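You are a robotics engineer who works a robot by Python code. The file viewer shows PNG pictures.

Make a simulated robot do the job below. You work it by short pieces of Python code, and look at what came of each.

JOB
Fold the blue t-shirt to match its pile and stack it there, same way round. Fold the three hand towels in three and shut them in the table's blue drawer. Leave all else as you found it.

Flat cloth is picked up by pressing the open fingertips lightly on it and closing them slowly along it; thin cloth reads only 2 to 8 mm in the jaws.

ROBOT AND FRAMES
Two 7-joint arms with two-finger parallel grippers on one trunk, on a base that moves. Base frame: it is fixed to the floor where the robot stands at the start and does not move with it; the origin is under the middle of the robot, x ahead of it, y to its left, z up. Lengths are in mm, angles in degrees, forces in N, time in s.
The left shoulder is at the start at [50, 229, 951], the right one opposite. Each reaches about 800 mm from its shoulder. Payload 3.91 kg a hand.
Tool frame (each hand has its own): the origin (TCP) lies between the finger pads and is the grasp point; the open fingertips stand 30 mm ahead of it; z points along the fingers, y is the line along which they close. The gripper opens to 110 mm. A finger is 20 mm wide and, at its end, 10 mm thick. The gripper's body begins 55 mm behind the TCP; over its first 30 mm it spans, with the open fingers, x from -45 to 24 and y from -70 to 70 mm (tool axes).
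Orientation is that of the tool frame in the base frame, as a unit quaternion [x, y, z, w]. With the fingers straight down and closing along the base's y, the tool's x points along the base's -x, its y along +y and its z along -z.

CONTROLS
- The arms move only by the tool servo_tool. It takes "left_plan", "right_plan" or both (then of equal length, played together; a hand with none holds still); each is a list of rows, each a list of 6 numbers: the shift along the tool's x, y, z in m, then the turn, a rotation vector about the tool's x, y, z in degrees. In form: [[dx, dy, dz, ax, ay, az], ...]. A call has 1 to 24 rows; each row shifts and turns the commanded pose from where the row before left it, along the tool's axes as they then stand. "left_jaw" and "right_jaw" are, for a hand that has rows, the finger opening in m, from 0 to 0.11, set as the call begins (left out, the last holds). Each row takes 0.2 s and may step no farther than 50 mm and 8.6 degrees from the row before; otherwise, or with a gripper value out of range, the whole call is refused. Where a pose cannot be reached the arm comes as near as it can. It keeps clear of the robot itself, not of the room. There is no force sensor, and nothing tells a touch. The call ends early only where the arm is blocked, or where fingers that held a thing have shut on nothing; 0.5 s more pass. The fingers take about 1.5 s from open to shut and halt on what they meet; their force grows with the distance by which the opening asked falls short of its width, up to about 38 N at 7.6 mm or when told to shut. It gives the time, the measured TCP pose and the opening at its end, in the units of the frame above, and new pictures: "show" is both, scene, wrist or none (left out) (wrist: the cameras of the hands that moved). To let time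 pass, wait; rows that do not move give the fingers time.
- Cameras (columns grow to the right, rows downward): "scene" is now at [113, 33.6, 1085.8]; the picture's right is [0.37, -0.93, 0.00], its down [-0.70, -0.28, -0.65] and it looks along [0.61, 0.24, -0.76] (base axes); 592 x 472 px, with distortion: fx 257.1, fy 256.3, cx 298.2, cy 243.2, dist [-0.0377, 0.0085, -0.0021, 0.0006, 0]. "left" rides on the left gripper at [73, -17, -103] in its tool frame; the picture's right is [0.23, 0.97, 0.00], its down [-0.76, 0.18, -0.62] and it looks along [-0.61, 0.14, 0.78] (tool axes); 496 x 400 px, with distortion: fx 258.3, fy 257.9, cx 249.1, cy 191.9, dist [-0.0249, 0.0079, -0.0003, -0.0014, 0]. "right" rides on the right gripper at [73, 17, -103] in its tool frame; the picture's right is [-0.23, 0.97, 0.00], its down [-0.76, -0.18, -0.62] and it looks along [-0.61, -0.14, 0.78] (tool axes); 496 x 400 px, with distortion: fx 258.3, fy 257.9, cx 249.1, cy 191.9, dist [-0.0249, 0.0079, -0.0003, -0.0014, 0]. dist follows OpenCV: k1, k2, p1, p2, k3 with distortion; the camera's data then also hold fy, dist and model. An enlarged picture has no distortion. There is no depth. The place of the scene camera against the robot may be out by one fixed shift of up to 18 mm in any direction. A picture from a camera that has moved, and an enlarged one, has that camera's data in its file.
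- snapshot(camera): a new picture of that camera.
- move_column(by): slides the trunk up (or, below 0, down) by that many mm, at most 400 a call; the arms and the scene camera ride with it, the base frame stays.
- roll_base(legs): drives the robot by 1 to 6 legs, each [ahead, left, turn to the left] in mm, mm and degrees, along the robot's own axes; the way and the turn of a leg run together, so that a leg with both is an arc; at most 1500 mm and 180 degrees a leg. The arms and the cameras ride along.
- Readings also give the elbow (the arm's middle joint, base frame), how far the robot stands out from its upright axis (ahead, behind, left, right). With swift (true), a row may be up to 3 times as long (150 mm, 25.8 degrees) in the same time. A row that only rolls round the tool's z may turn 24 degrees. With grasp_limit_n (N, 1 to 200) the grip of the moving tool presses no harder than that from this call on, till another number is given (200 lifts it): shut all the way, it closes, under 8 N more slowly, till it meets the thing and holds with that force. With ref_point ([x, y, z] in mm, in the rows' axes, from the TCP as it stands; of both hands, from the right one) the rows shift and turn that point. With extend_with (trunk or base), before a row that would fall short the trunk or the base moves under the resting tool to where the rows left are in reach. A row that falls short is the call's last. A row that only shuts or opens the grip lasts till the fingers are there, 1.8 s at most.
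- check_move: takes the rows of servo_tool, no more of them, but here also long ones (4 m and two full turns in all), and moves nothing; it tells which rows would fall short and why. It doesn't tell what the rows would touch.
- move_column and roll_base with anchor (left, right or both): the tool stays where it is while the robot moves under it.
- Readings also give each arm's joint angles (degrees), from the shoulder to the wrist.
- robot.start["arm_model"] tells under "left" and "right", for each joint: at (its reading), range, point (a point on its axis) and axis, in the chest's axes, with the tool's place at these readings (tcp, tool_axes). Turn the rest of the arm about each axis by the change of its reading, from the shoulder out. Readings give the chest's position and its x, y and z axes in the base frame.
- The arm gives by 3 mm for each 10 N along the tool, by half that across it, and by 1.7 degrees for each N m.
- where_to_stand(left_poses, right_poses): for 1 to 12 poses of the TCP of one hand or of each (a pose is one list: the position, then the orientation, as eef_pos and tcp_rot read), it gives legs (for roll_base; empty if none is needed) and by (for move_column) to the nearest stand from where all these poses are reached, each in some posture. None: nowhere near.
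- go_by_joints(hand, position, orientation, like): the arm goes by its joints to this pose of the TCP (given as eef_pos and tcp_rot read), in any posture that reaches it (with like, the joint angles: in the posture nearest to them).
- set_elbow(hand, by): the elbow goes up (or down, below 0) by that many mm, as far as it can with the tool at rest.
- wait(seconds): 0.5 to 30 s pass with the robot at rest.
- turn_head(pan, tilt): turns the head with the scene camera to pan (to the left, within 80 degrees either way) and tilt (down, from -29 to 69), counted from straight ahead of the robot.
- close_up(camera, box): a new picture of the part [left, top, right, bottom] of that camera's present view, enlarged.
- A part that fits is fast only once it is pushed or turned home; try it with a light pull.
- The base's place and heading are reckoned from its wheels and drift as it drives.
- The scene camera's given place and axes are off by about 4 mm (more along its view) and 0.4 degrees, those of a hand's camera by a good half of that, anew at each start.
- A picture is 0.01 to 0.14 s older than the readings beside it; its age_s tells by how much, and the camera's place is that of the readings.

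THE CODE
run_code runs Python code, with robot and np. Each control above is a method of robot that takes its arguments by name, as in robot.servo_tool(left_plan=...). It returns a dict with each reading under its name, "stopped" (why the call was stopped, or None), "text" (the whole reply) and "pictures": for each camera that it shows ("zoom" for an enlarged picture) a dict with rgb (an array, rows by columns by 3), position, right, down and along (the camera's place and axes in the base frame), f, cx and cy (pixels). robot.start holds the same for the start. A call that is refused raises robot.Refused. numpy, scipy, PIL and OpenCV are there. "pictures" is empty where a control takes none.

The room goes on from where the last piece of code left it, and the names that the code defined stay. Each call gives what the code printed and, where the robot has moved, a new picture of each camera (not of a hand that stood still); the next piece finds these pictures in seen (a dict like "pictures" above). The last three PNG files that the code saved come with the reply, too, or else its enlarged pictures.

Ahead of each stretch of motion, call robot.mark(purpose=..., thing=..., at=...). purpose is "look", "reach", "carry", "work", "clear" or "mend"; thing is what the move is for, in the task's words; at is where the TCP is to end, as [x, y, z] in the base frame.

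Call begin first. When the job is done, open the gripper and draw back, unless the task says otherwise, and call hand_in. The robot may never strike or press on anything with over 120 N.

Request:
begin()

```text
The code runs in /workdir/runs/start0.
time: 0.0
left_eef_pos: [392.4, 313.2, 906.2]
left_tcp_rot: [0.001, 1.0, -0.001, -0.002]
left_opening: 110.0
left_joint angles: [-23.7, 125.3, 33.9, 110.2, 122.0, -84.2, 35.8]
left_elbow: [140.9, 476.0, 1116.9]
right_eef_pos: [414.6, -37.4, 908.9]
right_tcp_rot: [-0.002, 1.0, 0.001, 0.003]
right_opening: 110.0
right_joint angles: [109.9, 21.2, -87.2, 96.4, -70.7, 97.4, -103.2]
right_elbow: [327.9, -322.1, 1053.0]
trunk travel left (down, up): [-171.0, 332.0]
robot x, y, heading: [-3.9, -1.8, 0.1]
stands out: [460.0, 300.0, 550.0, 380.0]
chest position: [-0.0, -0.1, 951.1]
chest axes: [[1.0, 0.0, 0.0], [0.0, 1.0, 0.0], [0.0, 0.0, 1.0]]
head pan, tilt: [21.8, 49.3]
at 0 s; pictures: scene, right, left
```

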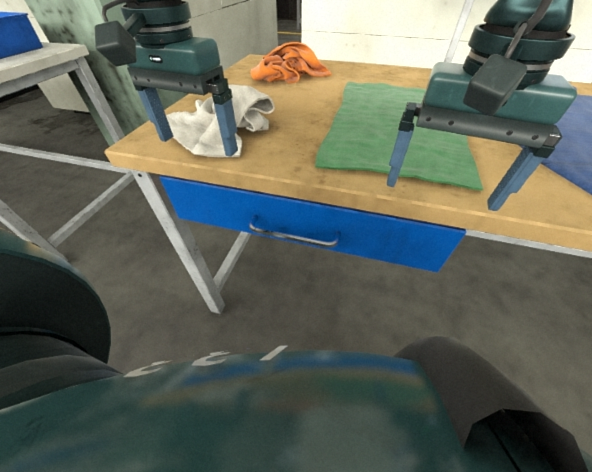

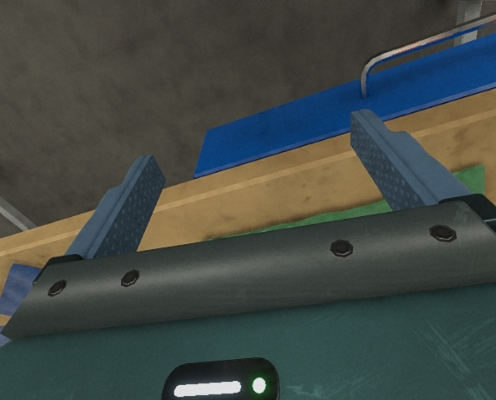

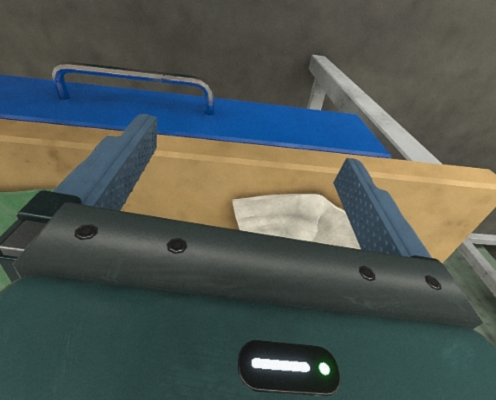

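```python
import json
s=robot.start
for k,v in s.items():
    if k=='pictures':
        for c,p in v.items():
            print(c,{kk:(vv if kk!='rgb' else vv.shape) for kk,vv in p.items()})
    else: print(k,':',v)
print([m for m in dir(robot) if not m.startswith('_')])
```

```text
stopped : None
text : time: 0.0
left_eef_pos: [392.4, 313.2, 906.2]
left_tcp_rot: [0.001, 1.0, -0.001, -0.002]
left_opening: 110.0
left_joint angles: [-23.7, 125.3, 33.9, 110.2, 122.0, -84.2, 35.8]
left_elbow: [140.9, 476.0, 1116.9]
right_eef_pos: [414.6, -37.4, 908.9]
right_tcp_rot: [-0.002, 1.0, 0.001, 0.003]
right_opening: 110.0
right_joint angles: [109.9, 21.2, -87.2, 96.4, -70.7, 97.4, -103.2]
right_elbow: [327.9, -322.1, 1053.0]
trunk travel left (down, up): [-171.0, 332.0]
robot x, y, heading: [-3.9, -1.8, 0.1]
stands out: [460.0, 300.0, 550.0, 380.0]
chest position: [-0.0, -0.1, 951.1]
chest axes: [[1.0, 0.0, 0.0], [0.0, 1.0, 0.0], [0.0, 0.0, 1.0]]
head pan, tilt: [21.8, 49.3]
time : 0.0
left_eef_pos : [392.4, 313.2, 906.2]
left_tcp_rot : [0.001, 1.0, -0.001, -0.002]
left_opening : 110.0
left_joint angles : [-23.7, 125.3, 33.9, 110.2, 122.0, -84.2, 35.8]
left_elbow : [140.9, 476.0, 1116.9]
right_eef_pos : [414.6, -37.4, 908.9]
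right_tcp_rot : [-0.002, 1.0, 0.001, 0.003]
right_opening : 110.0
right_joint angles : [109.9, 21.2, -87.2, 96.4, -70.7, 97.4, -103.2]
right_elbow : [327.9, -322.1, 1053.0]
trunk travel left (down, up) : [-171.0, 332.0]
robot x, y, heading : [-3.9, -1.8, 0.1]
stands out : [460.0, 300.0, 550.0, 380.0]
chest position : [-0.0, -0.1, 951.1]
chest axes : [[1.0, 0.0, 0.0], [0.0, 1.0, 0.0], [0.0, 0.0, 1.0]]
head pan, tilt : [21.8, 49.3]
scene {'position': array([ 113. ,   33.6, 1085.8]), 'right': array([ 0.3718, -0.9283,  0.    ]), 'down': array([-0.7039, -0.2819, -0.6519]), 'along': array([ 0.6052,  0.2424, -0.7583]), 'f': 257.1, 'cx': 298.2, 'cy': 243.2, 'fy': 256.3, 'dist': array([-0.0377,  0.0085, -0.0021,  0.0006,  0.    ]), 'model': 'radial', 'age_s': 0.049, 'rgb': (472, 592, 3)}
right {'position': array([ 340.4,  -19.9, 1011.1]), 'right': array([0.2234, 0.9747, 0.0033]), 'down': array([ 0.7571, -0.1756,  0.6292]), 'along': array([ 0.6139, -0.1381, -0.7772]), 'f': 258.3, 'cx': 249.1, 'cy': 191.9, 'fy': 257.9, 'dist': array([-0.0249,  0.0079, -0.0003, -0.0014,  0.    ]), 'model': 'radial', 'age_s': 0.046, 'rgb': (400, 496, 3)}
left {'position': array([ 319.9,  296.2, 1009.1]), 'right': array([-2.261e-01,  9.742e-01, -5.000e-04]), 'down': array([0.7639, 0.1776, 0.6203]), 'along': array([ 0.6044,  0.1398, -0.7843]), 'f': 258.3, 'cx': 249.1, 'cy': 191.9, 'fy': 257.9, 'dist': array([-0.0249,  0.0079, -0.0003, -0.0014,  0.    ]), 'model': 'radial', 'age_s': 0.024, 'rgb': (400, 496, 3)}
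arm_model : {'left': {'at': [-23.69, 125.26, 33.9, 110.22, 122.03, -84.16, 35.83], 'range': [[-66.0, 170.0], [-23.0, 147.0], [-147.0, 147.0], [2.0, 144.0], [-164.0, 164.0], [-115.0, 115.0], [-172.0, 172.0]], 'point': [[50.0, 164.6, 0.0], [50.0, 229.0, 0.0], [71.6, 304.9, 49.2], [140.8, 475.7, 165.5], [228.9, 432.7, 166.0], [393.1, 313.5, 144.7], [392.9, 313.4, 89.7]], 'axis': [[0.0, -1.0, 0.0], [0.9157, 0.0, -0.4019], [-0.232, -0.8166, -0.5286], [0.2384, 0.4791, -0.8448], [-0.8048, 0.5843, 0.1043], [-0.5873, -0.8094, 0.0031], [0.0039, 0.001, 1.0]], 'slides': [False, False, False, False, False, False, False], 'tcp': [392.3, 313.3, -45.3], 'tool_axes': [[-1.0, 0.0023, 0.0039], [0.0023, 1.0, -0.0011], [-0.0039, -0.001, -1.0]]}, 'right': {'at': [109.91, 21.16, -87.25, 96.41, -70.7, 97.36, -103.2], 'range': [[-66.0, 170.0], [-23.0, 147.0], [-147.0, 147.0], [2.0, 144.0], [-164.0, 164.0], [-115.0, 115.0], [-172.0, 172.0]], 'point': [[50.0, -164.6, 0.0], [50.0, -229.0, 0.0], [131.5, -262.6, 29.5], [328.3, -322.3, 101.8], [367.8, -234.7, 121.1], [413.2, -37.6, 147.9], [413.7, -37.5, 92.9]], 'axis': [[0.0, -1.0, 0.0], [0.3406, 0.0, -0.9402], [0.8768, -0.361, 0.3176], [-0.3565, -0.0448, 0.9332], [0.2227, 0.966, 0.1314], [-0.9742, 0.2256, -0.0071], [0.0077, 0.0017, -1.0]], 'slides': [False, False, False, False, False, False, False], 'tcp': [414.7, -37.3, -42.1], 'tool_axes': [[-1.0, -0.0028, -0.0077], [-0.0029, 1.0, 0.0017], [0.0077, 0.0017, -1.0]]}}
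['Refused', 'start']
at 0 s; pictures: none, as the robot has not moved
```

```python
import cv2
from PIL import Image
from scipy.spatial.transform import Rotation as R
def save(p,name,scale=1):
    im=Image.fromarray(p['rgb'] if isinstance(p,dict) else p)
    if scale!=1: im=im.resize((int(im.width*scale),int(im.height*scale)),Image.BICUBIC)
    im.save(name)
S0=robot.start['pictures']['scene']
z=robot.close_up(camera='scene',box=[90,20,390,260])
print({k:v for k,v in z['pictures']['zoom'].items() if k!='rgb'}, z['pictures']['zoom']['rgb'].shape)
save(z['pictures']['zoom'],'z0.png')
robot.mark(purpose='look',thing='blue t-shirt and its pile',at=[414.6,-37.4,908.9])
r=robot.turn_head(pan=-28,tilt=35)
S1=r['pictures']['scene']
save(S1,'s1.png',2)
print(r['text'])
```

```text
{'position': array([ 113. ,   33.6, 1085.8]), 'right': array([ 0.3718, -0.9283,  0.    ]), 'down': array([-0.7039, -0.2819, -0.6519]), 'along': array([ 0.6052,  0.2424, -0.7583]), 'f': 491.3, 'cx': 412.6, 'cy': 442.0, 'age_s': 0.049} (476, 592, 3)
time: 1.6
left_eef_pos: [392.4, 313.2, 906.2]
left_tcp_rot: [0.001, 1.0, -0.001, -0.002]
left_opening: 110.0
left_joint angles: [-23.7, 125.3, 33.9, 110.2, 122.0, -84.2, 35.8]
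left_elbow: [140.9, 476.0, 1116.9]
right_eef_pos: [414.6, -37.4, 908.9]
right_tcp_rot: [-0.002, 1.0, 0.001, 0.003]
right_opening: 110.0
right_joint angles: [109.9, 21.2, -87.2, 96.4, -70.7, 97.4, -103.2]
right_elbow: [327.9, -322.1, 1053.0]
trunk travel left (down, up): [-171.0, 332.0]
robot x, y, heading: [-3.9, -1.8, 0.1]
stands out: [460.0, 300.0, 550.0, 380.0]
chest position: [-0.0, -0.1, 951.1]
chest axes: [[1.0, 0.0, 0.0], [0.0, 1.0, 0.0], [0.0, 0.0, 1.0]]
head pan, tilt: [-28.0, 34.9]
at 2 s; pictures: scene, z0.png, s1.png
```

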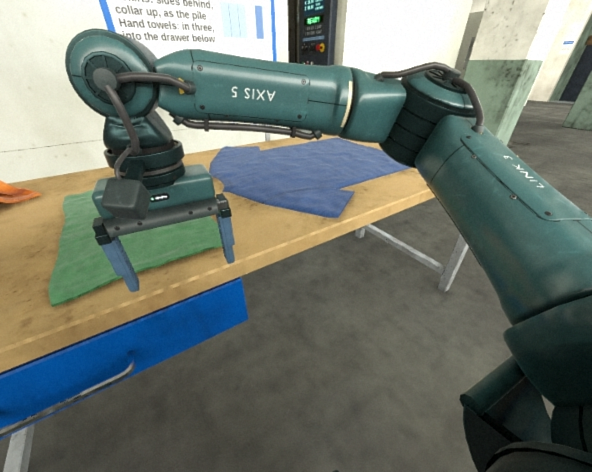

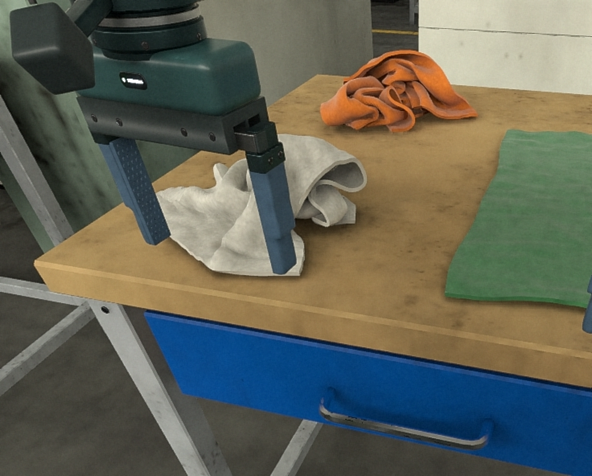

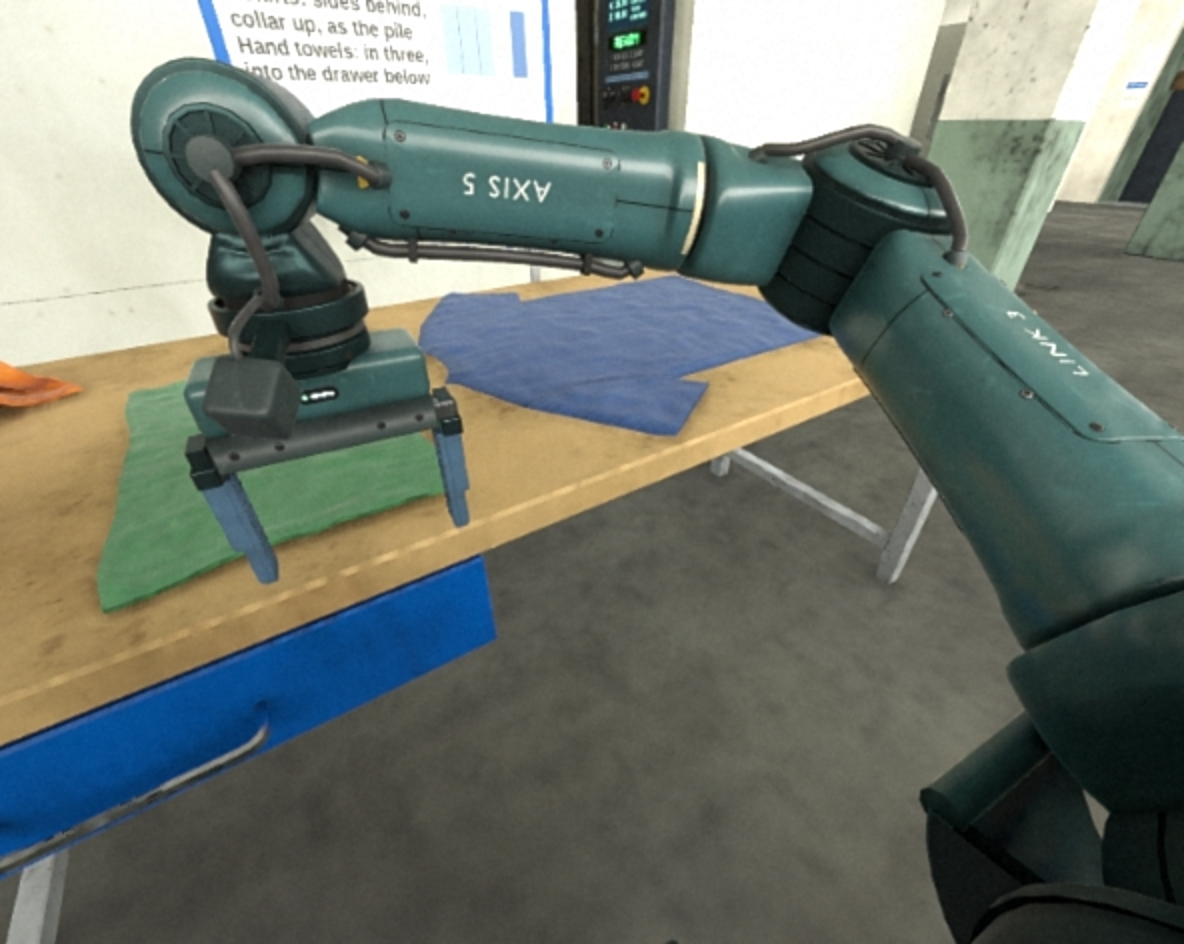

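```python
robot.mark(purpose='look',thing='table, sign and shirt piles',at=[414.6,-37.4,1208.9])
r=robot.move_column(by=300)
r=robot.turn_head(pan=-10,tilt=20)
S2=r['pictures']['scene']
save(S2,'s2.png',2)
print(r['text'])
```

```text
time: 6.9
left_eef_pos: [391.8, 313.0, 1205.4]
left_tcp_rot: [0.001, 1.0, -0.001, -0.002]
left_opening: 110.0
left_joint angles: [-23.8, 125.2, 33.9, 110.3, 121.9, -84.1, 35.9]
left_elbow: [140.9, 476.1, 1417.1]
right_eef_pos: [414.7, -37.3, 1208.9]
right_tcp_rot: [-0.002, 1.0, 0.001, 0.003]
right_opening: 110.0
right_joint angles: [109.9, 21.2, -87.2, 96.5, -70.7, 97.4, -103.2]
right_elbow: [328.0, -322.1, 1353.0]
trunk travel left (down, up): [-471.0, 32.0]
robot x, y, heading: [-3.9, -1.8, 0.1]
stands out: [460.0, 300.0, 550.0, 380.0]
chest position: [0.0, 0.1, 1251.7]
chest axes: [[1.0, 0.0, 0.0], [0.0, 1.0, 0.0], [0.0, 0.0, 1.0]]
head pan, tilt: [-10.1, 20.1]
at 7 s; pictures: scene, right, left, s2.png
```

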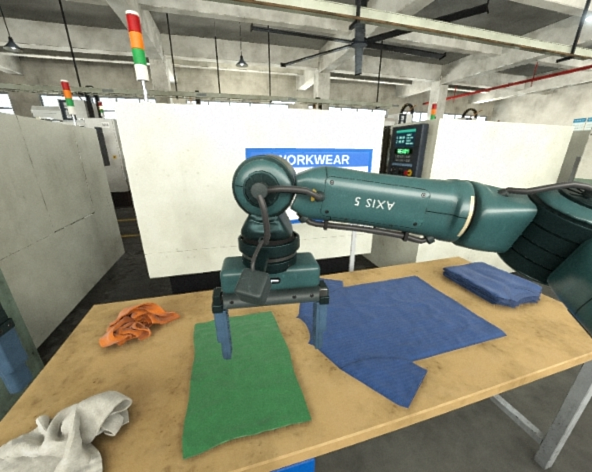

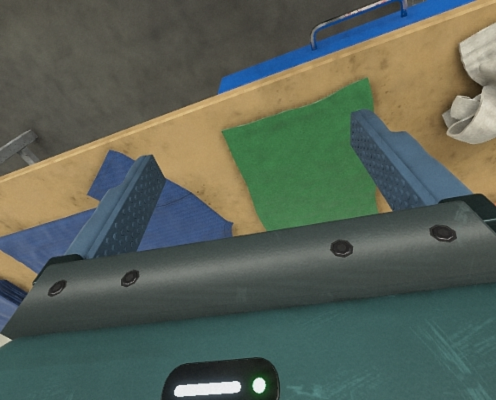

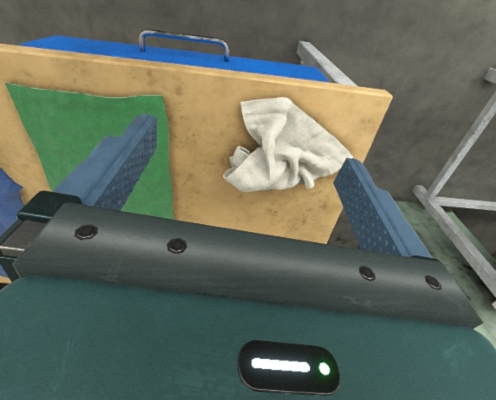

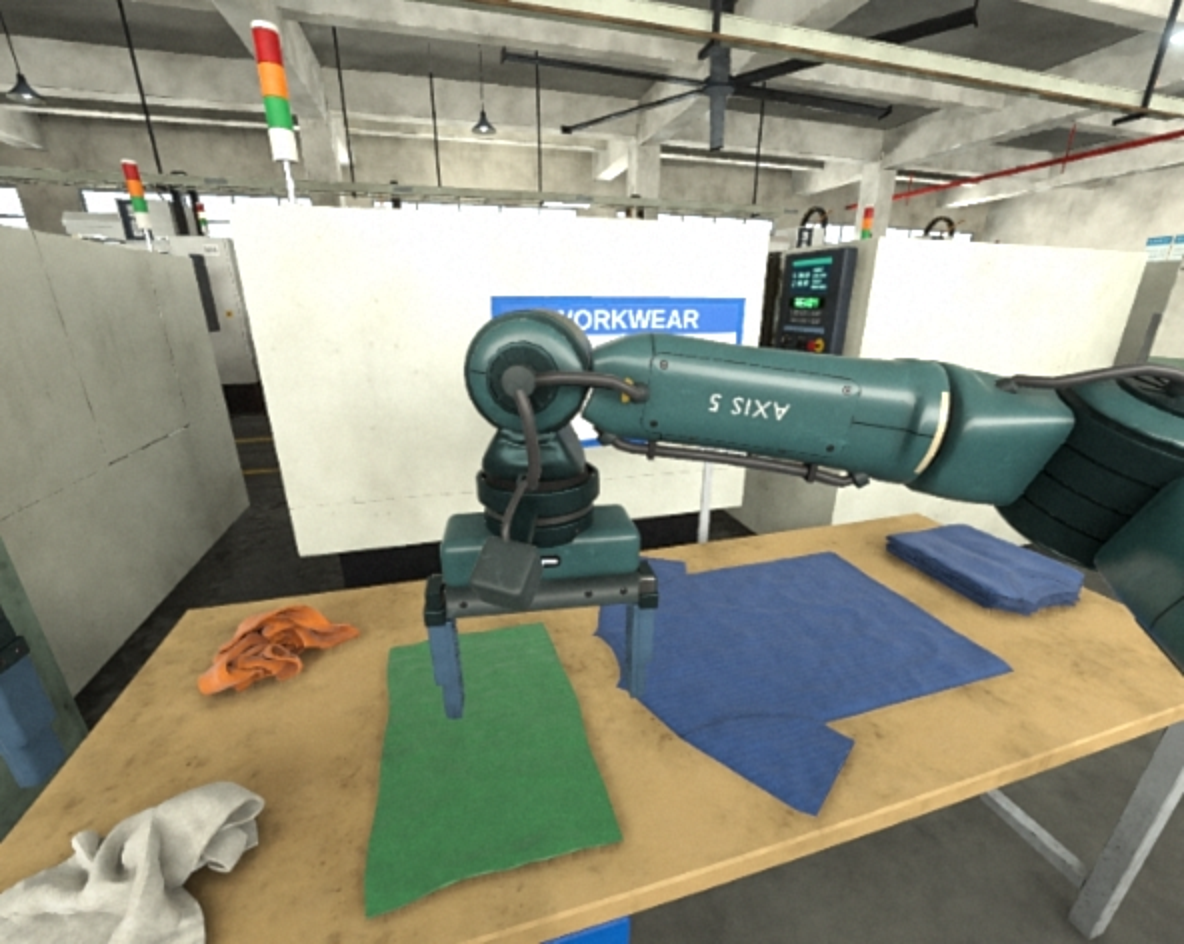

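```python
def Kd(p):
    K=np.array([[p['f'],0,p['cx']],[0,p.get('fy',p['f']),p['cy']],[0,0,1.]])
    d=np.array(p.get('dist',np.zeros(5)),float)
    return K,d
def Rc(p):
    M=np.array([p['right'],p['down'],p['along']],float)
    u,_,vt=np.linalg.svd(M); return u@vt
def ray(p,u,v):
    K,d=Kd(p)
    n=cv2.undistortPoints(np.array([[[u,v]]],float),K,d)[0,0]
    r=Rc(p).T@np.array([n[0],n[1],1]); return np.array(p['position'],float),r/np.linalg.norm(r)
def onz(p,u,v,z):
    o,r=ray(p,u,v); return o+r*(z-o[2])/r[2]
def proj(p,P):
    K,d=Kd(p); P=np.atleast_2d(np.array(P,float))
    c=(P-p['position'])@Rc(p).T
    x=c[:,0]/c[:,2]; y=c[:,1]/c[:,2]; r2=x*x+y*y
    k1,k2,p1,p2,k3=d
    f=1+k1*r2+k2*r2**2+k3*r2**3
    xd=x*f+2*p1*x*y+p2*(r2+2*x*x); yd=y*f+p1*(r2+2*y*y)+2*p2*x*y
    uv=np.stack([K[0,0]*xd+K[0,2],K[1,1]*yd+K[1,2]],1)
    uv[(c[:,2]<=1)|(r2>4)]=-1e4
    return uv
def tri(obs):
    A=np.zeros((3,3));b=np.zeros(3)
    rs=[ray(p,u,v) for p,u,v in obs]
    for o,r in rs:
        M=np.eye(3)-np.outer(r,r);A+=M;b+=M@o
    X=np.linalg.solve(A,b)
    return X,[round(float(np.linalg.norm(np.cross(X-o,r))),1) for o,r in rs]
np.set_printoptions(precision=1,suppress=True)
L0=robot.start['pictures']['left'];R0=robot.start['pictures']['right']
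L2=seen['left'];R2=seen['right']
print('green near left',tri([(S0,315,165),(S1,52,305),(S2,184,458),(R2,367,79),(L2,163,96)]))
print('green near right',tri([(S0,482,190),(S2,310,421),(R2,222,131),(L2,6,84)]))
print('green far left',tri([(S0,347,83),(S1,64,196),(S2,195,324)]))
print('sleeve',tri([(S1,338,217),(S2,408,407),(R2,110,150)]))
print('table corner',tri([(S0,105,151),(L2,392,95)]))
print('handle L',tri([(S0,250,226),(L0,211,85),(L2,226,43)]))
print('handle R',tri([(S0,335,243),(L0,56,69),(L2,141,33),(R0,367,64)]))
```

```text
green near left (array([520.6, 165.2, 813.1]), [3.0, 4.2, 2.5, 1.1, 10.4])
green near right (array([ 561.3, -125.7,  808.9]), [6.1, 1.6, 2.5, 7.4])
green far left (array([1002. ,  226.7,  813.9]), [2.9, 2.8, 1.2])
sleeve (array([ 549. , -381.9,  812.1]), [1.1, 0.4, 1.4])
table corner (array([413.9, 593.9, 812.8]), [3.8, 3.8])
handle L (array([416.9, 269.1, 705.1]), [7.0, 5.5, 2.1])
handle R (array([439.4,  94.8, 698.5]), [9.8, 5.2, 3.3, 2.2])
at 7 s; pictures: none, as the robot has not moved
```

```python
ZT=808.
def topdown(p,x0,x1,y0,y1,z=None,s=1.0,grid=100,name=None,pts=None):
    # image: up=+x, left=+y
    z=ZT if z is None else z
    xs=np.arange(x1,x0,-1/s); ys=np.arange(y1,y0,-1/s)
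    X,Y=np.meshgrid(xs,ys,indexing='ij')
    P=np.stack([X.ravel(),Y.ravel(),np.full(X.size,z)],1)
    uv=proj(p,P).astype(np.float32)
    im=cv2.remap(p['rgb'],uv[:,0].reshape(X.shape),uv[:,1].reshape(X.shape),cv2.INTER_CUBIC)
    im=np.ascontiguousarray(im)
    if grid:
        ov=im.copy()
        for x in np.arange(np.ceil(x0/grid)*grid,x1,grid):
            r=int(round((x1-x)*s)); cv2.line(ov,(0,r),(im.shape[1],r),(255,255,255),1)
        for y in np.arange(np.ceil(y0/grid)*grid,y1,grid):
            c=int(round((y1-y)*s)); cv2.line(ov,(c,0),(c,im.shape[0]),(255,255,255),1)
        im=cv2.addWeighted(ov,0.35,im,0.65,0)
        for x in np.arange(np.ceil(x0/grid)*grid,x1,grid):
            r=int(round((x1-x)*s)); cv2.putText(im,str(int(x)),(2,r-2),0,0.4,(255,255,0),1)
        for y in np.arange(np.ceil(y0/grid)*grid,y1,grid):
            c=int(round((y1-y)*s)); cv2.putText(im,str(int(y)),(c+2,12),0,0.4,(255,255,0),1)
    if pts is not None:
        for q in pts: cv2.circle(im,(int(round((y1-q[1])*s)),int(round((x1-q[0])*s))),4,(255,0,0),1)
    if name: Image.fromarray(im).save(name)
    return im
topdown(S2,300,1500,-1600,750,s=0.6,name='t2.png');
z=robot.close_up(camera='scene',box=[430,245,560,325]); save(z['pictures']['zoom'],'z1.png',2)
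```

```text
at 7 s; pictures: t2.png, z1.png
```

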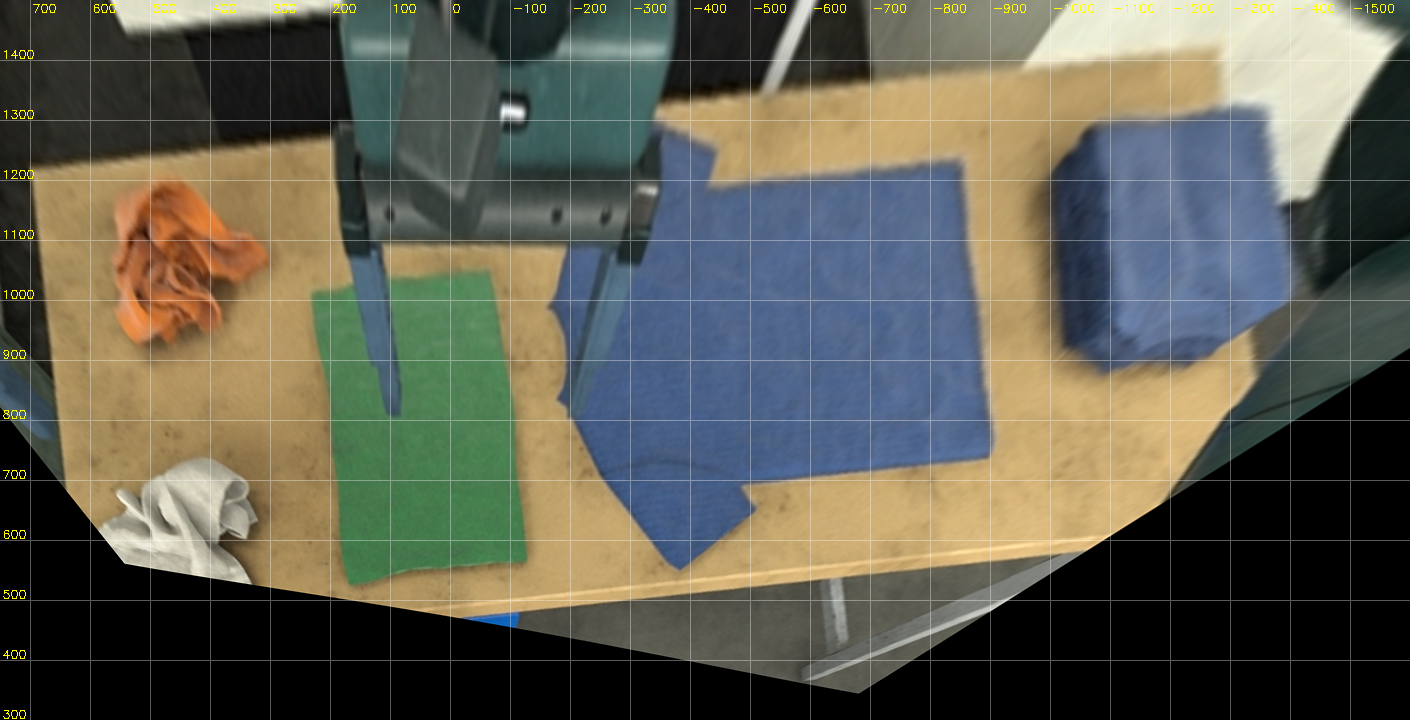

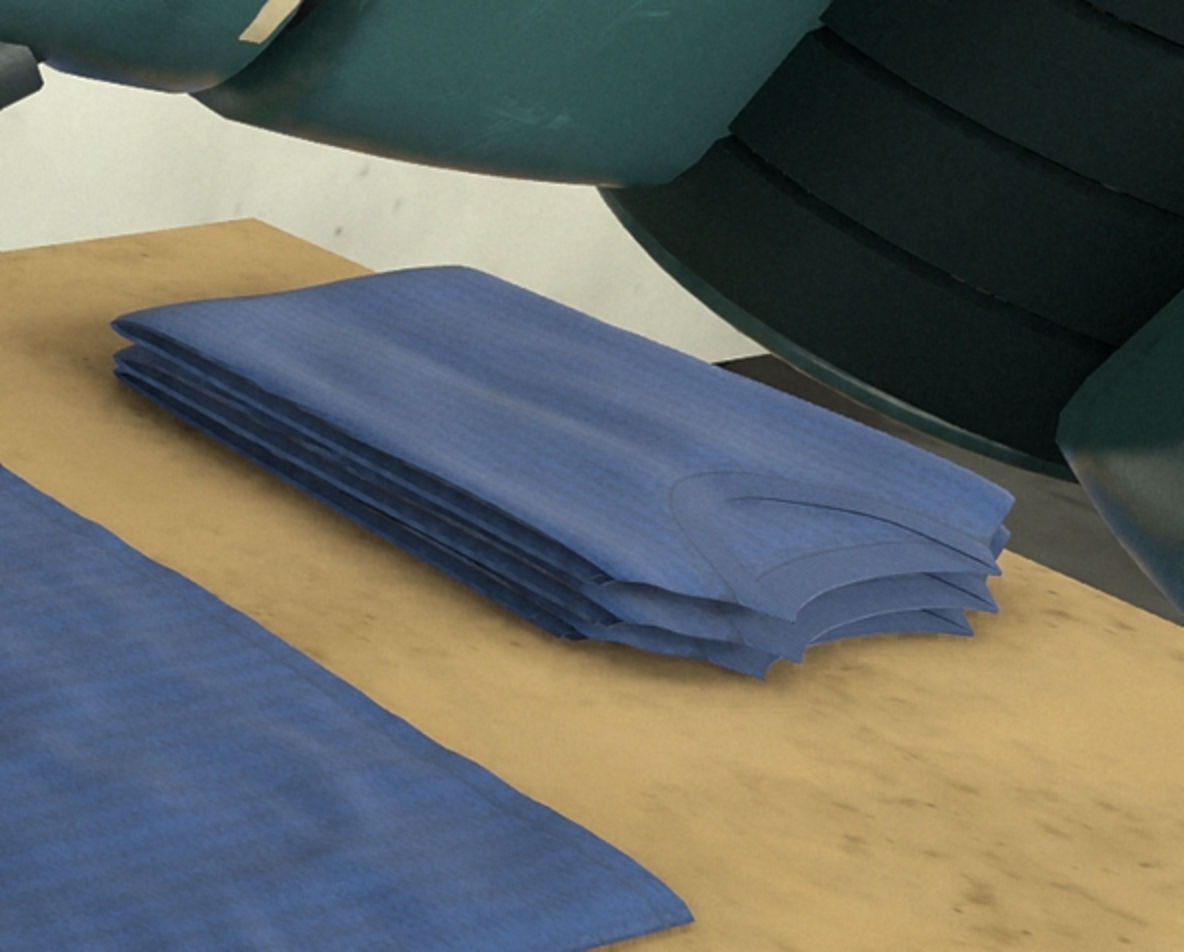

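```python
def ori(yaw=0,tilt=0,roll=0):
    # fingers down, closing along base y at yaw=0; tilt>0 leans the fingertips toward heading 'yaw'
    return R.from_euler('z',yaw,degrees=True)*R.from_euler('y',-tilt,degrees=True)*R.from_euler('x',roll,degrees=True)*R.from_quat([0,1,0,0])
print(ori(0,30).as_matrix().round(2))
for x in [800,900,1000,1100,1200,1290]:
    for t in (0,40):
        try:
            r=robot.where_to_stand(left_poses=[[x,-350,840]+list(ori(6,t).as_quat())],right_poses=[[x,-800,840]+list(ori(6,t).as_quat())])
            print(x,t,r['text'][:300])
        except Exception as e: print(x,t,'ERR',e)
```

```text
[[-0.9  0.   0.5]
 [ 0.   1.   0. ]
 [-0.5  0.  -0.9]]
800 0 legs: [[375.0, -375.0, 0.0]]
by: -100.0
800 40 legs: [[300.0, -300.0, 0.0]]
by: -100.0
900 0 legs: [[375.0, -450.0, 0.0]]
by: -200.0
900 40 legs: [[300.0, -375.0, 0.0]]
by: -200.0
1000 0 legs: [[375.0, -525.0, 0.0]]
by: -200.0
1000 40 legs: [[375.0, -450.0, 0.0]]
by: -200.0
1100 0 legs: None
by: None
1100 40 legs: [[375.0, -600.0, 0.0]]
by: -300.0
1200 0 legs: None
by: None
1200 40 legs: None
by: None
1290 0 legs: None
by: None
1290 40 legs: None
by: None
at 7 s; pictures: scene
```

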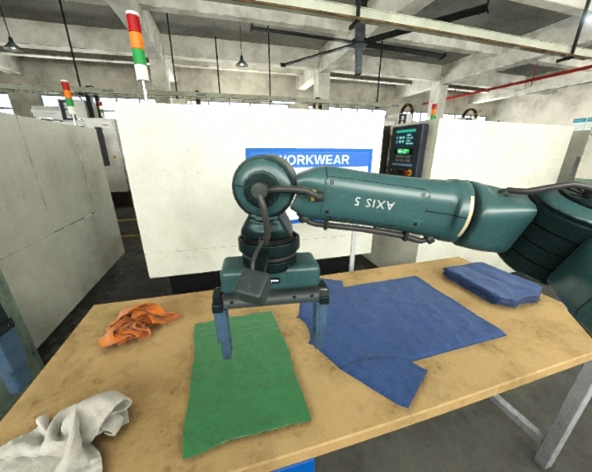

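```python
from scipy.spatial.transform import Slerp
ST={}
def upd(r):
    for k,v in r.items():
        if k not in('pictures','text'): ST[k]=v
    return r
upd(robot.start); 
def cur(h): return np.array(ST[h+'_eef_pos'],float),R.from_quat(ST[h+'_tcp_rot'])
def rows_from(poses,p0,r0):
    out=[]
    for p,q in poses:
        d=r0.inv().apply(np.array(p)-p0)/1000; a=(r0.inv()*q).as_rotvec(degrees=True)
        out.append([float(x) for x in list(d)+list(a)]); p0=np.array(p,float); r0=q
    return out
def build(L=None,Rr=None,step=45,astep=8):
    W={'left':L,'right':Rr}; W={h:w for h,w in W.items() if w is not None}
    n=len(next(iter(W.values()))); out={h:[] for h in W}; last={h:cur(h) for h in W}
    steps=step if isinstance(step,(list,tuple)) else [step]*n
    for i in range(n):
        k=1
        for h,w in W.items():
            p,q=w[i]; p0,q0=last[h]; q=q0 if q is None else q
            k=max(k,int(np.ceil(np.linalg.norm(np.array(p)-p0)/steps[i]-1e-6)),int(np.ceil(np.degrees((q0.inv()*q).magnitude())/astep-1e-6)))
        for h,w in W.items():
            p,q=w[i]; p=np.array(p,float); p0,q0=last[h]; q=q0 if q is None else q
            rv=(q0.inv()*q).as_rotvec()
            for j in range(1,k+1): out[h].append((p0+(p-p0)*j/k,q0*R.from_rotvec(rv*j/k)))
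            last[h]=(p,q)
    return out
def brief():
    for h in('left','right'):
        print(h,ST[h+'_eef_pos'],'open',ST[h+'_opening'],'q',np.round(ST[h+'_joint angles']).astype(int).tolist(),'elb',ST[h+'_elbow'])
    print('t',ST['time'],'base',ST['robot x, y, heading'],'chest z',ST['chest position'][2],'stopped',ST.get('stopped'))
def go(L=None,Rr=None,step=45,astep=8,lj=None,rj=None,show=None,check=False,quiet=False,**kw):
    P=build(L,Rr,step,astep); n=len(next(iter(P.values())))
    if check:
        a={h+'_plan':rows_from([P[h][i] for i in sorted(set(np.linspace(0,n-1,min(n,24)).round().astype(int)))],*cur(h)) for h in P}
        r=robot.check_move(**a); print(n,'rows;',r['text']); return r
    i=0
    while i<n:
        m=min(24,n-i) if n-i<=24 or n-i>=30 else (n-i+1)//2
        a={h+'_plan':rows_from(P[h][i:i+m],*cur(h)) for h in P}
        for h in a:
            # keep first row within limits
            r0=np.array(a[h][0]); 
            if np.linalg.norm(r0[:3])>0.0499 and not kw.get('swift') or np.linalg.norm(r0[3:])>8.59 and not kw.get('swift'):
                print('first row long',h,r0)
        if lj is not None and 'left' in P: a['left_jaw']=lj/1000
        if rj is not None and 'right' in P: a['right_jaw']=rj/1000
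        i+=m
        if show and i>=n: a['show']=show
        r=upd(robot.servo_tool(**a,**kw))
        if r['stopped']: print('STOPPED',r['stopped'],'\n',r['text']); break
        err=max(np.linalg.norm(cur(h)[0]-P[h][i-1][0]) for h in P)
        if err>12: print('OFF by',err,'\n',r['text']); break
    if not quiet: brief()
    return r
upd(r0:=robot.snapshot(camera='scene'))
print(r0['text'])
```

```text
taken
at 7 s; pictures: none, as the robot has not moved
```

```python
ST.update({'left_eef_pos':[391.8,313.0,1205.4],'right_eef_pos':[414.7,-37.3,1208.9],'chest position':[0,0.1,1251.7]})
r=go(L=[([340,370,1100],ori(0))],Rr=[([340,-370,1100],ori(0))],check=True)
print(r.keys())
```

```text
8 rows; every row is in reach
dict_keys(['stopped', 'text', 'every row is in reach', 'pictures'])
at 7 s; pictures: scene
```

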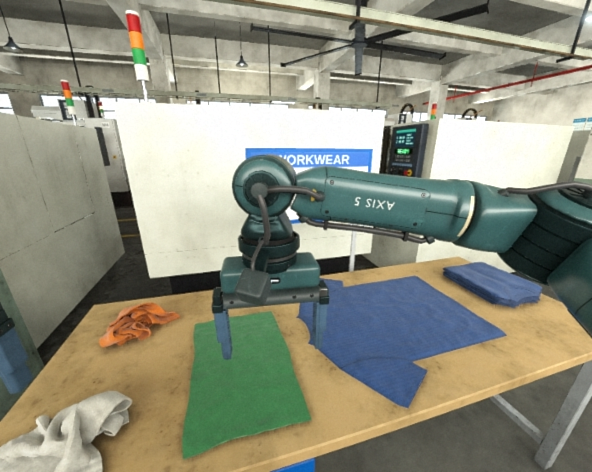

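```python
robot.mark(purpose='reach',thing='blue t-shirt',at=[340,-370,1100])
r=go(L=[([340,370,1100],ori(0))],Rr=[([340,-370,1100],ori(0))])
S3=robot.snapshot(camera='scene')['pictures']['scene']
z=robot.close_up(camera='scene',box=[235,140,385,240]); save(z['pictures']['zoom'],'z1.png',1.5)
z=robot.close_up(camera='scene',box=[280,270,400,370]); save(z['pictures']['zoom'],'z2.png',1.5)
topdown(S3,300,1500,-1600,750,s=0.6,name='t2.png');
```

```text
left [340.9, 369.8, 1100.2] open 110.0 q [-16, 103, 17, 123, 101, -84, 36] elb [87.9, 530.0, 1317.1]
right [339.5, -370.2, 1100.1] open 110.0 q [98, 86, -90, 124, -85, 96, -142] elb [91.2, -537.1, 1256.9]
t 9.1 base [-3.9, -1.8, 0.1] chest z 1251.2 stopped None
at 9 s; pictures: scene, right, left, z1.png, z2.png, t2.png
```

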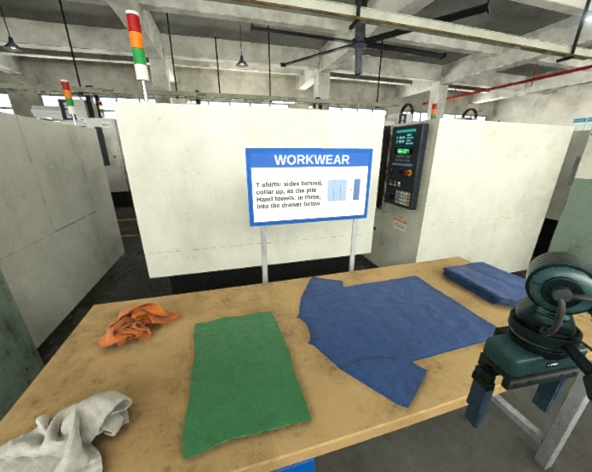

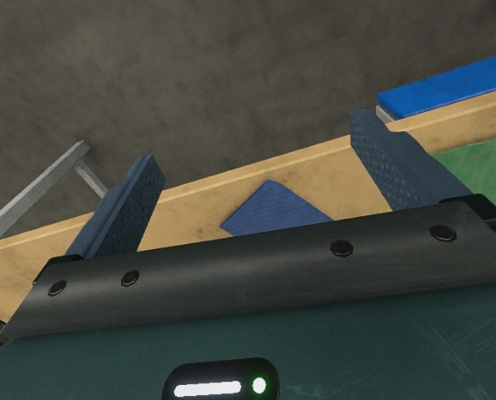

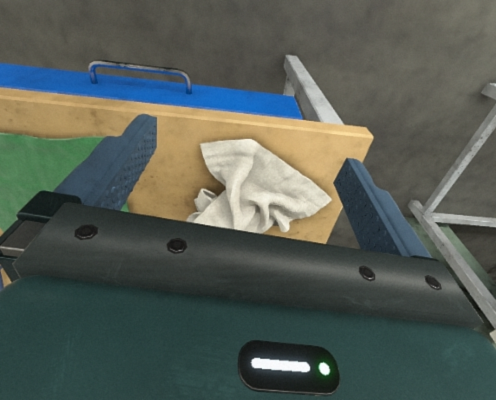

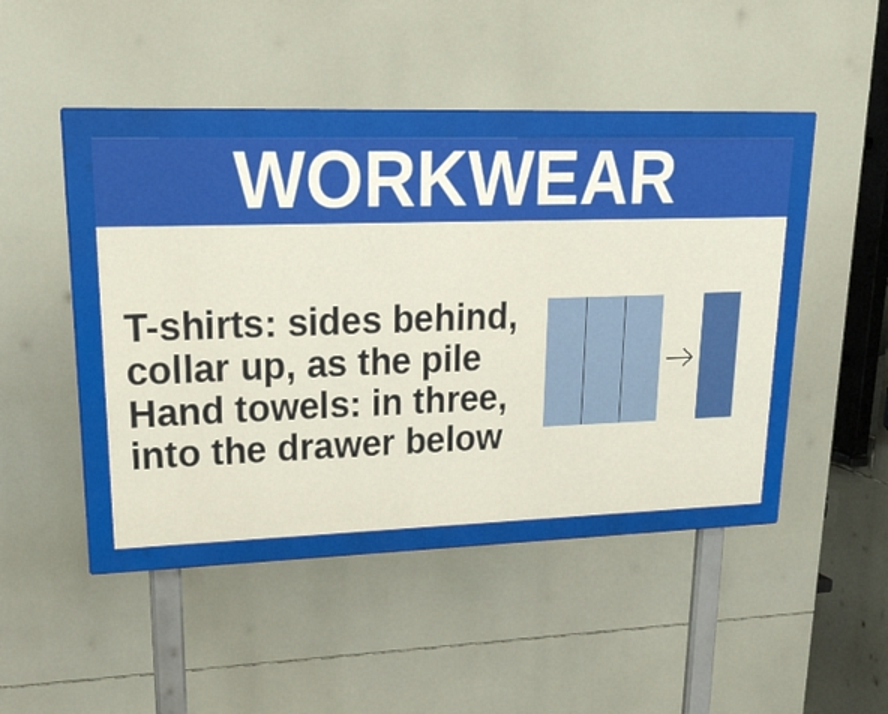

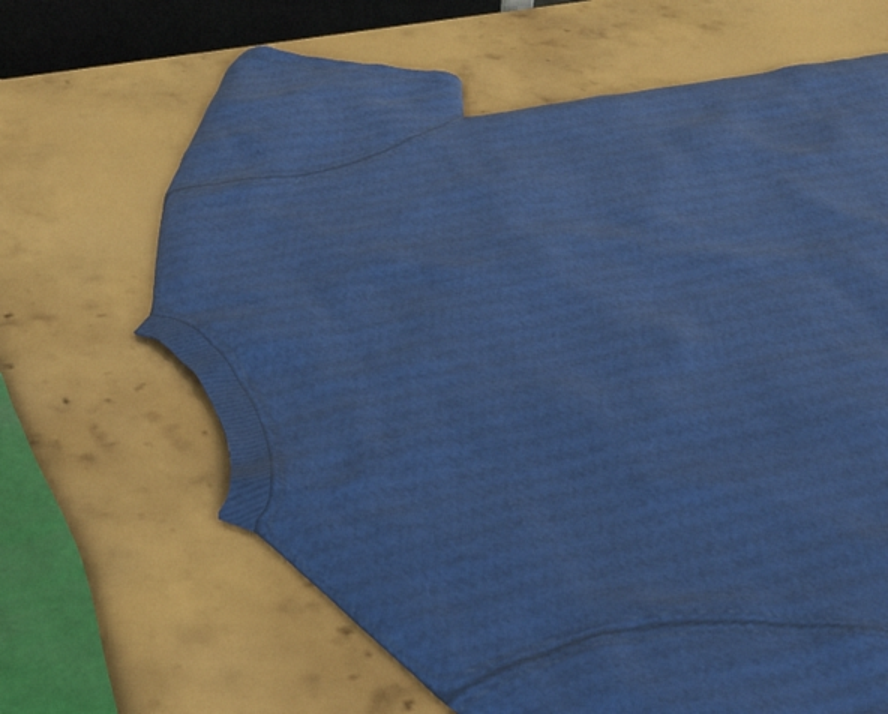

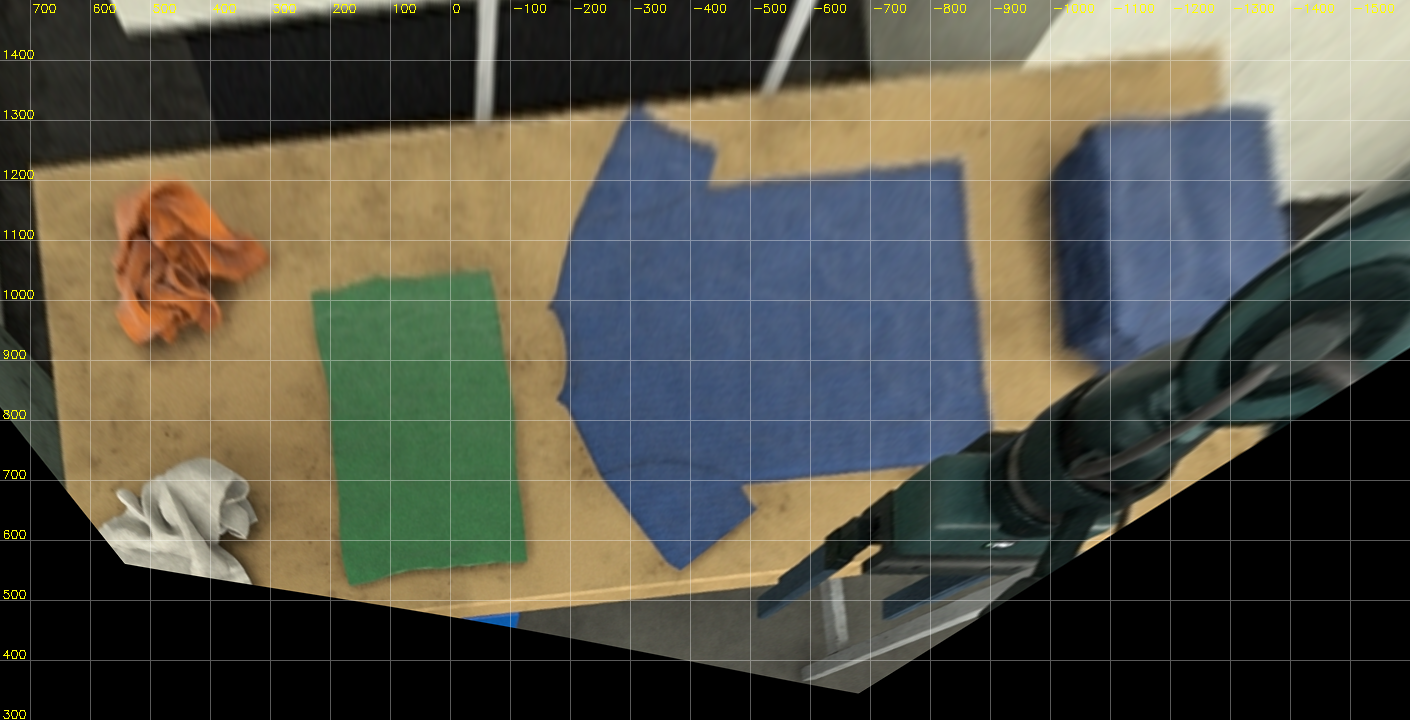

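```python
TH=6.1; O=np.array([475.,0.])
def W(u,v,h=0):
    c,s=np.cos(np.radians(TH)),np.sin(np.radians(TH))
    return np.array([O[0]+u*c-v*s,O[1]+u*s+v*c,ZT+h])
def UV(P):
    c,s=np.cos(np.radians(TH)),np.sin(np.radians(TH)); d=np.array(P[:2])-O
    return np.array([d[0]*c+d[1]*s,-d[0]*s+d[1]*c]+([P[2]-ZT] if len(P)>2 else []))
def leg_to(u,v,dh=0):
    x,y,h=ST['robot x, y, heading']; T=W(u,v)[:2]; dt=TH+dh-h
    a=np.radians(h+dt/2); d=T-np.array([x,y])
    k=1 if abs(dt)<1e-3 else np.radians(dt/2)/np.sin(np.radians(dt/2))
    return [float(k*(d[0]*np.cos(a)+d[1]*np.sin(a))),float(k*(-d[0]*np.sin(a)+d[1]*np.cos(a))),float(dt)]
def tmap(p,u0,u1,v0,v1,h=0,s=1.0,grid=50,name=None,pts=None,lines=None,gain=1):
    us=np.arange(u1,u0,-1/s); vs=np.arange(v1,v0,-1/s)
    U,V=np.meshgrid(us,vs,indexing='ij')
    c,sn=np.cos(np.radians(TH)),np.sin(np.radians(TH))
    P=np.stack([O[0]+U.ravel()*c-V.ravel()*sn,O[1]+U.ravel()*sn+V.ravel()*c,np.full(U.size,ZT+h)],1)
    ps=p if isinstance(p,(list,tuple)) else [p]
    im=np.zeros(U.shape+(3,),np.uint8)
    for q in ps:
        uv=proj(q,P).astype(np.float32); mx=uv[:,0].reshape(U.shape); my=uv[:,1].reshape(U.shape)
        t=cv2.remap(q['rgb'],mx,my,cv2.INTER_CUBIC)
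        ok=(mx>1)&(my>1)&(mx<q['rgb'].shape[1]-2)&(my<q['rgb'].shape[0]-2)
        im[ok]=t[ok]
    if gain!=1: im=np.clip(im.astype(float)*gain,0,255).astype(np.uint8)
    if grid:
        ov=im.copy()
        for x in np.arange(np.ceil(u0/grid)*grid,u1,grid):
            r=int(round((u1-x)*s)); cv2.line(ov,(0,r),(im.shape[1],r),(255,255,255),1)
        for y in np.arange(np.ceil(v0/grid)*grid,v1,grid):
            cc=int(round((v1-y)*s)); cv2.line(ov,(cc,0),(cc,im.shape[0]),(255,255,255),1)
        im=cv2.addWeighted(ov,0.22,im,0.78,0)
        for x in np.arange(np.ceil(u0/grid)*grid,u1,grid):
            r=int(round((u1-x)*s)); cv2.putText(im,str(int(x)),(2,r-2),0,0.4,(255,255,0),1)
        for y in np.arange(np.ceil(v0/grid)*grid,v1,grid):
            cc=int(round((v1-y)*s)); cv2.putText(im,str(int(y)),(cc+2,12),0,0.38,(255,255,0),1)
    f=lambda q:(int(round((v1-q[1])*s)),int(round((u1-q[0])*s)))
    for q in (pts or []): cv2.circle(im,f(q),4,(255,0,0),1)
    for l in (lines or []): cv2.polylines(im,[np.array([f(q) for q in l])],False,(255,0,0),1)
    if name: Image.fromarray(im).save(name)
    return im
def snap(c='scene'): return robot.snapshot(camera=c)['pictures'][c]
def zoom(box,c='scene'): return robot.close_up(camera=c,box=[int(b) for b in box])['pictures']['zoom']
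def zoom_at(p,pts,c='scene',m=10):
    uv=proj(p,[W(*q) for q in pts]); H,Wd=p['rgb'].shape[:2]
    b=[max(0,uv[:,0].min()-m),max(0,uv[:,1].min()-m),min(Wd,uv[:,0].max()+m),min(H,uv[:,1].max()+m)]
    return zoom(b,c)
def tiles(p,u0,u1,v0,v1,nu=2,nv=2,h=0,c='scene'):
    out=[p]
    for a,b in zip(np.linspace(u0,u1,nu+1)[:-1],np.linspace(u0,u1,nu+1)[1:]):
        for d,e in zip(np.linspace(v0,v1,nv+1)[:-1],np.linspace(v0,v1,nv+1)[1:]):
            try: out.append(zoom_at(p,[(a,d,h),(a,e,h),(b,d,h),(b,e,h)],c,m=4))
            except Exception as ex: pass
    return out
robot.mark(purpose='reach',thing='blue t-shirt',at=list(W(-80,-1025,292)))
leg=leg_to(-400,-655); print(leg,W(-400,-655))
r=upd(robot.roll_base(legs=[leg])); brief()
r=upd(robot.turn_head(pan=-8,tilt=42))
S4=r['pictures']['scene']
tmap(S4,-100,900,-1500,0,s=0.9,name='t.png');
```

```text
[113.17649693032263, -699.4572617854907, 6.0] [ 146.9 -693.8  808. ]
left [460.1, -299.1, 1100.6] open 110.0 q [-16, 103, 17, 123, 101, -84, 36] elb [192.1, -166.0, 1317.0]
right [536.0, -1034.7, 1100.2] open 110.0 q [98, 86, -90, 124, -85, 96, -142] elb [306.8, -1225.9, 1257.0]
t 15.8 base [157.7, -701.9, 5.8] chest z 1251.3 stopped None
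at 17 s; pictures: scene, right, left, t.png
```

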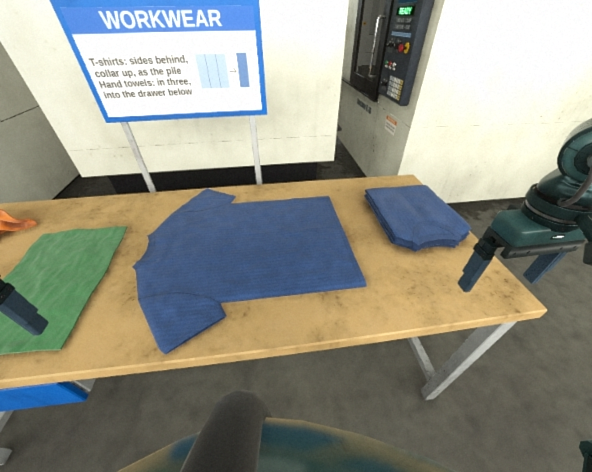

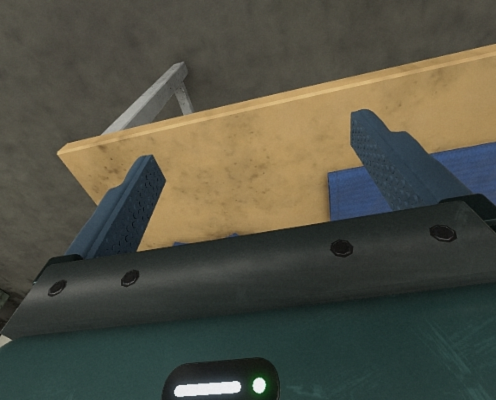

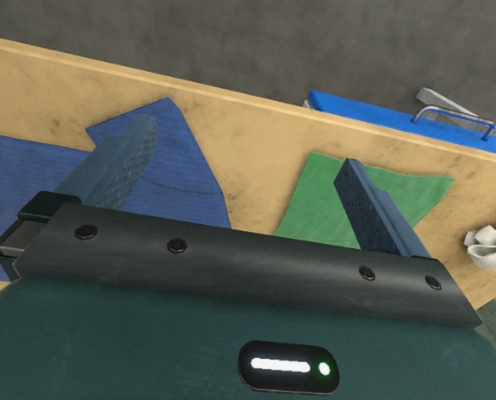

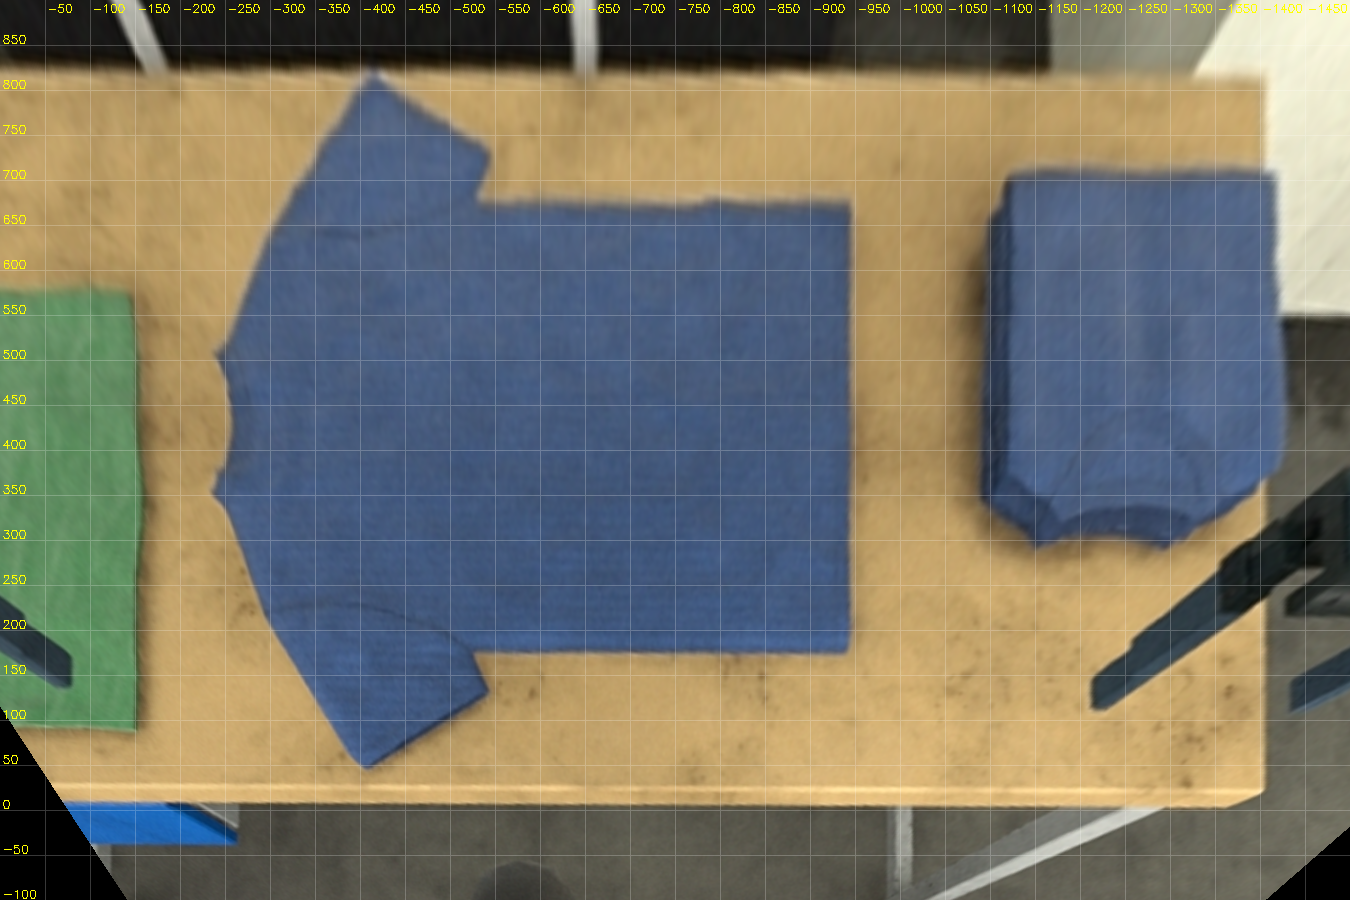

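```python
L4=seen['left'];R4=seen['right']
Zp=zoom([355,170,480,265]); save(Zp,'z1.png',2)
T4=tiles(S4,0,850,-1450,-200,2,4)
tmap(T4,0,850,-1000,-180,s=1.4,name='t.png',gain=1.3)
tmap([S4,Zp],230,750,-1450,-1000,h=40,s=2,name='t2.png',gain=1.3);
```

```text
at 17 s; pictures: z1.png, t.png, t2.png
```

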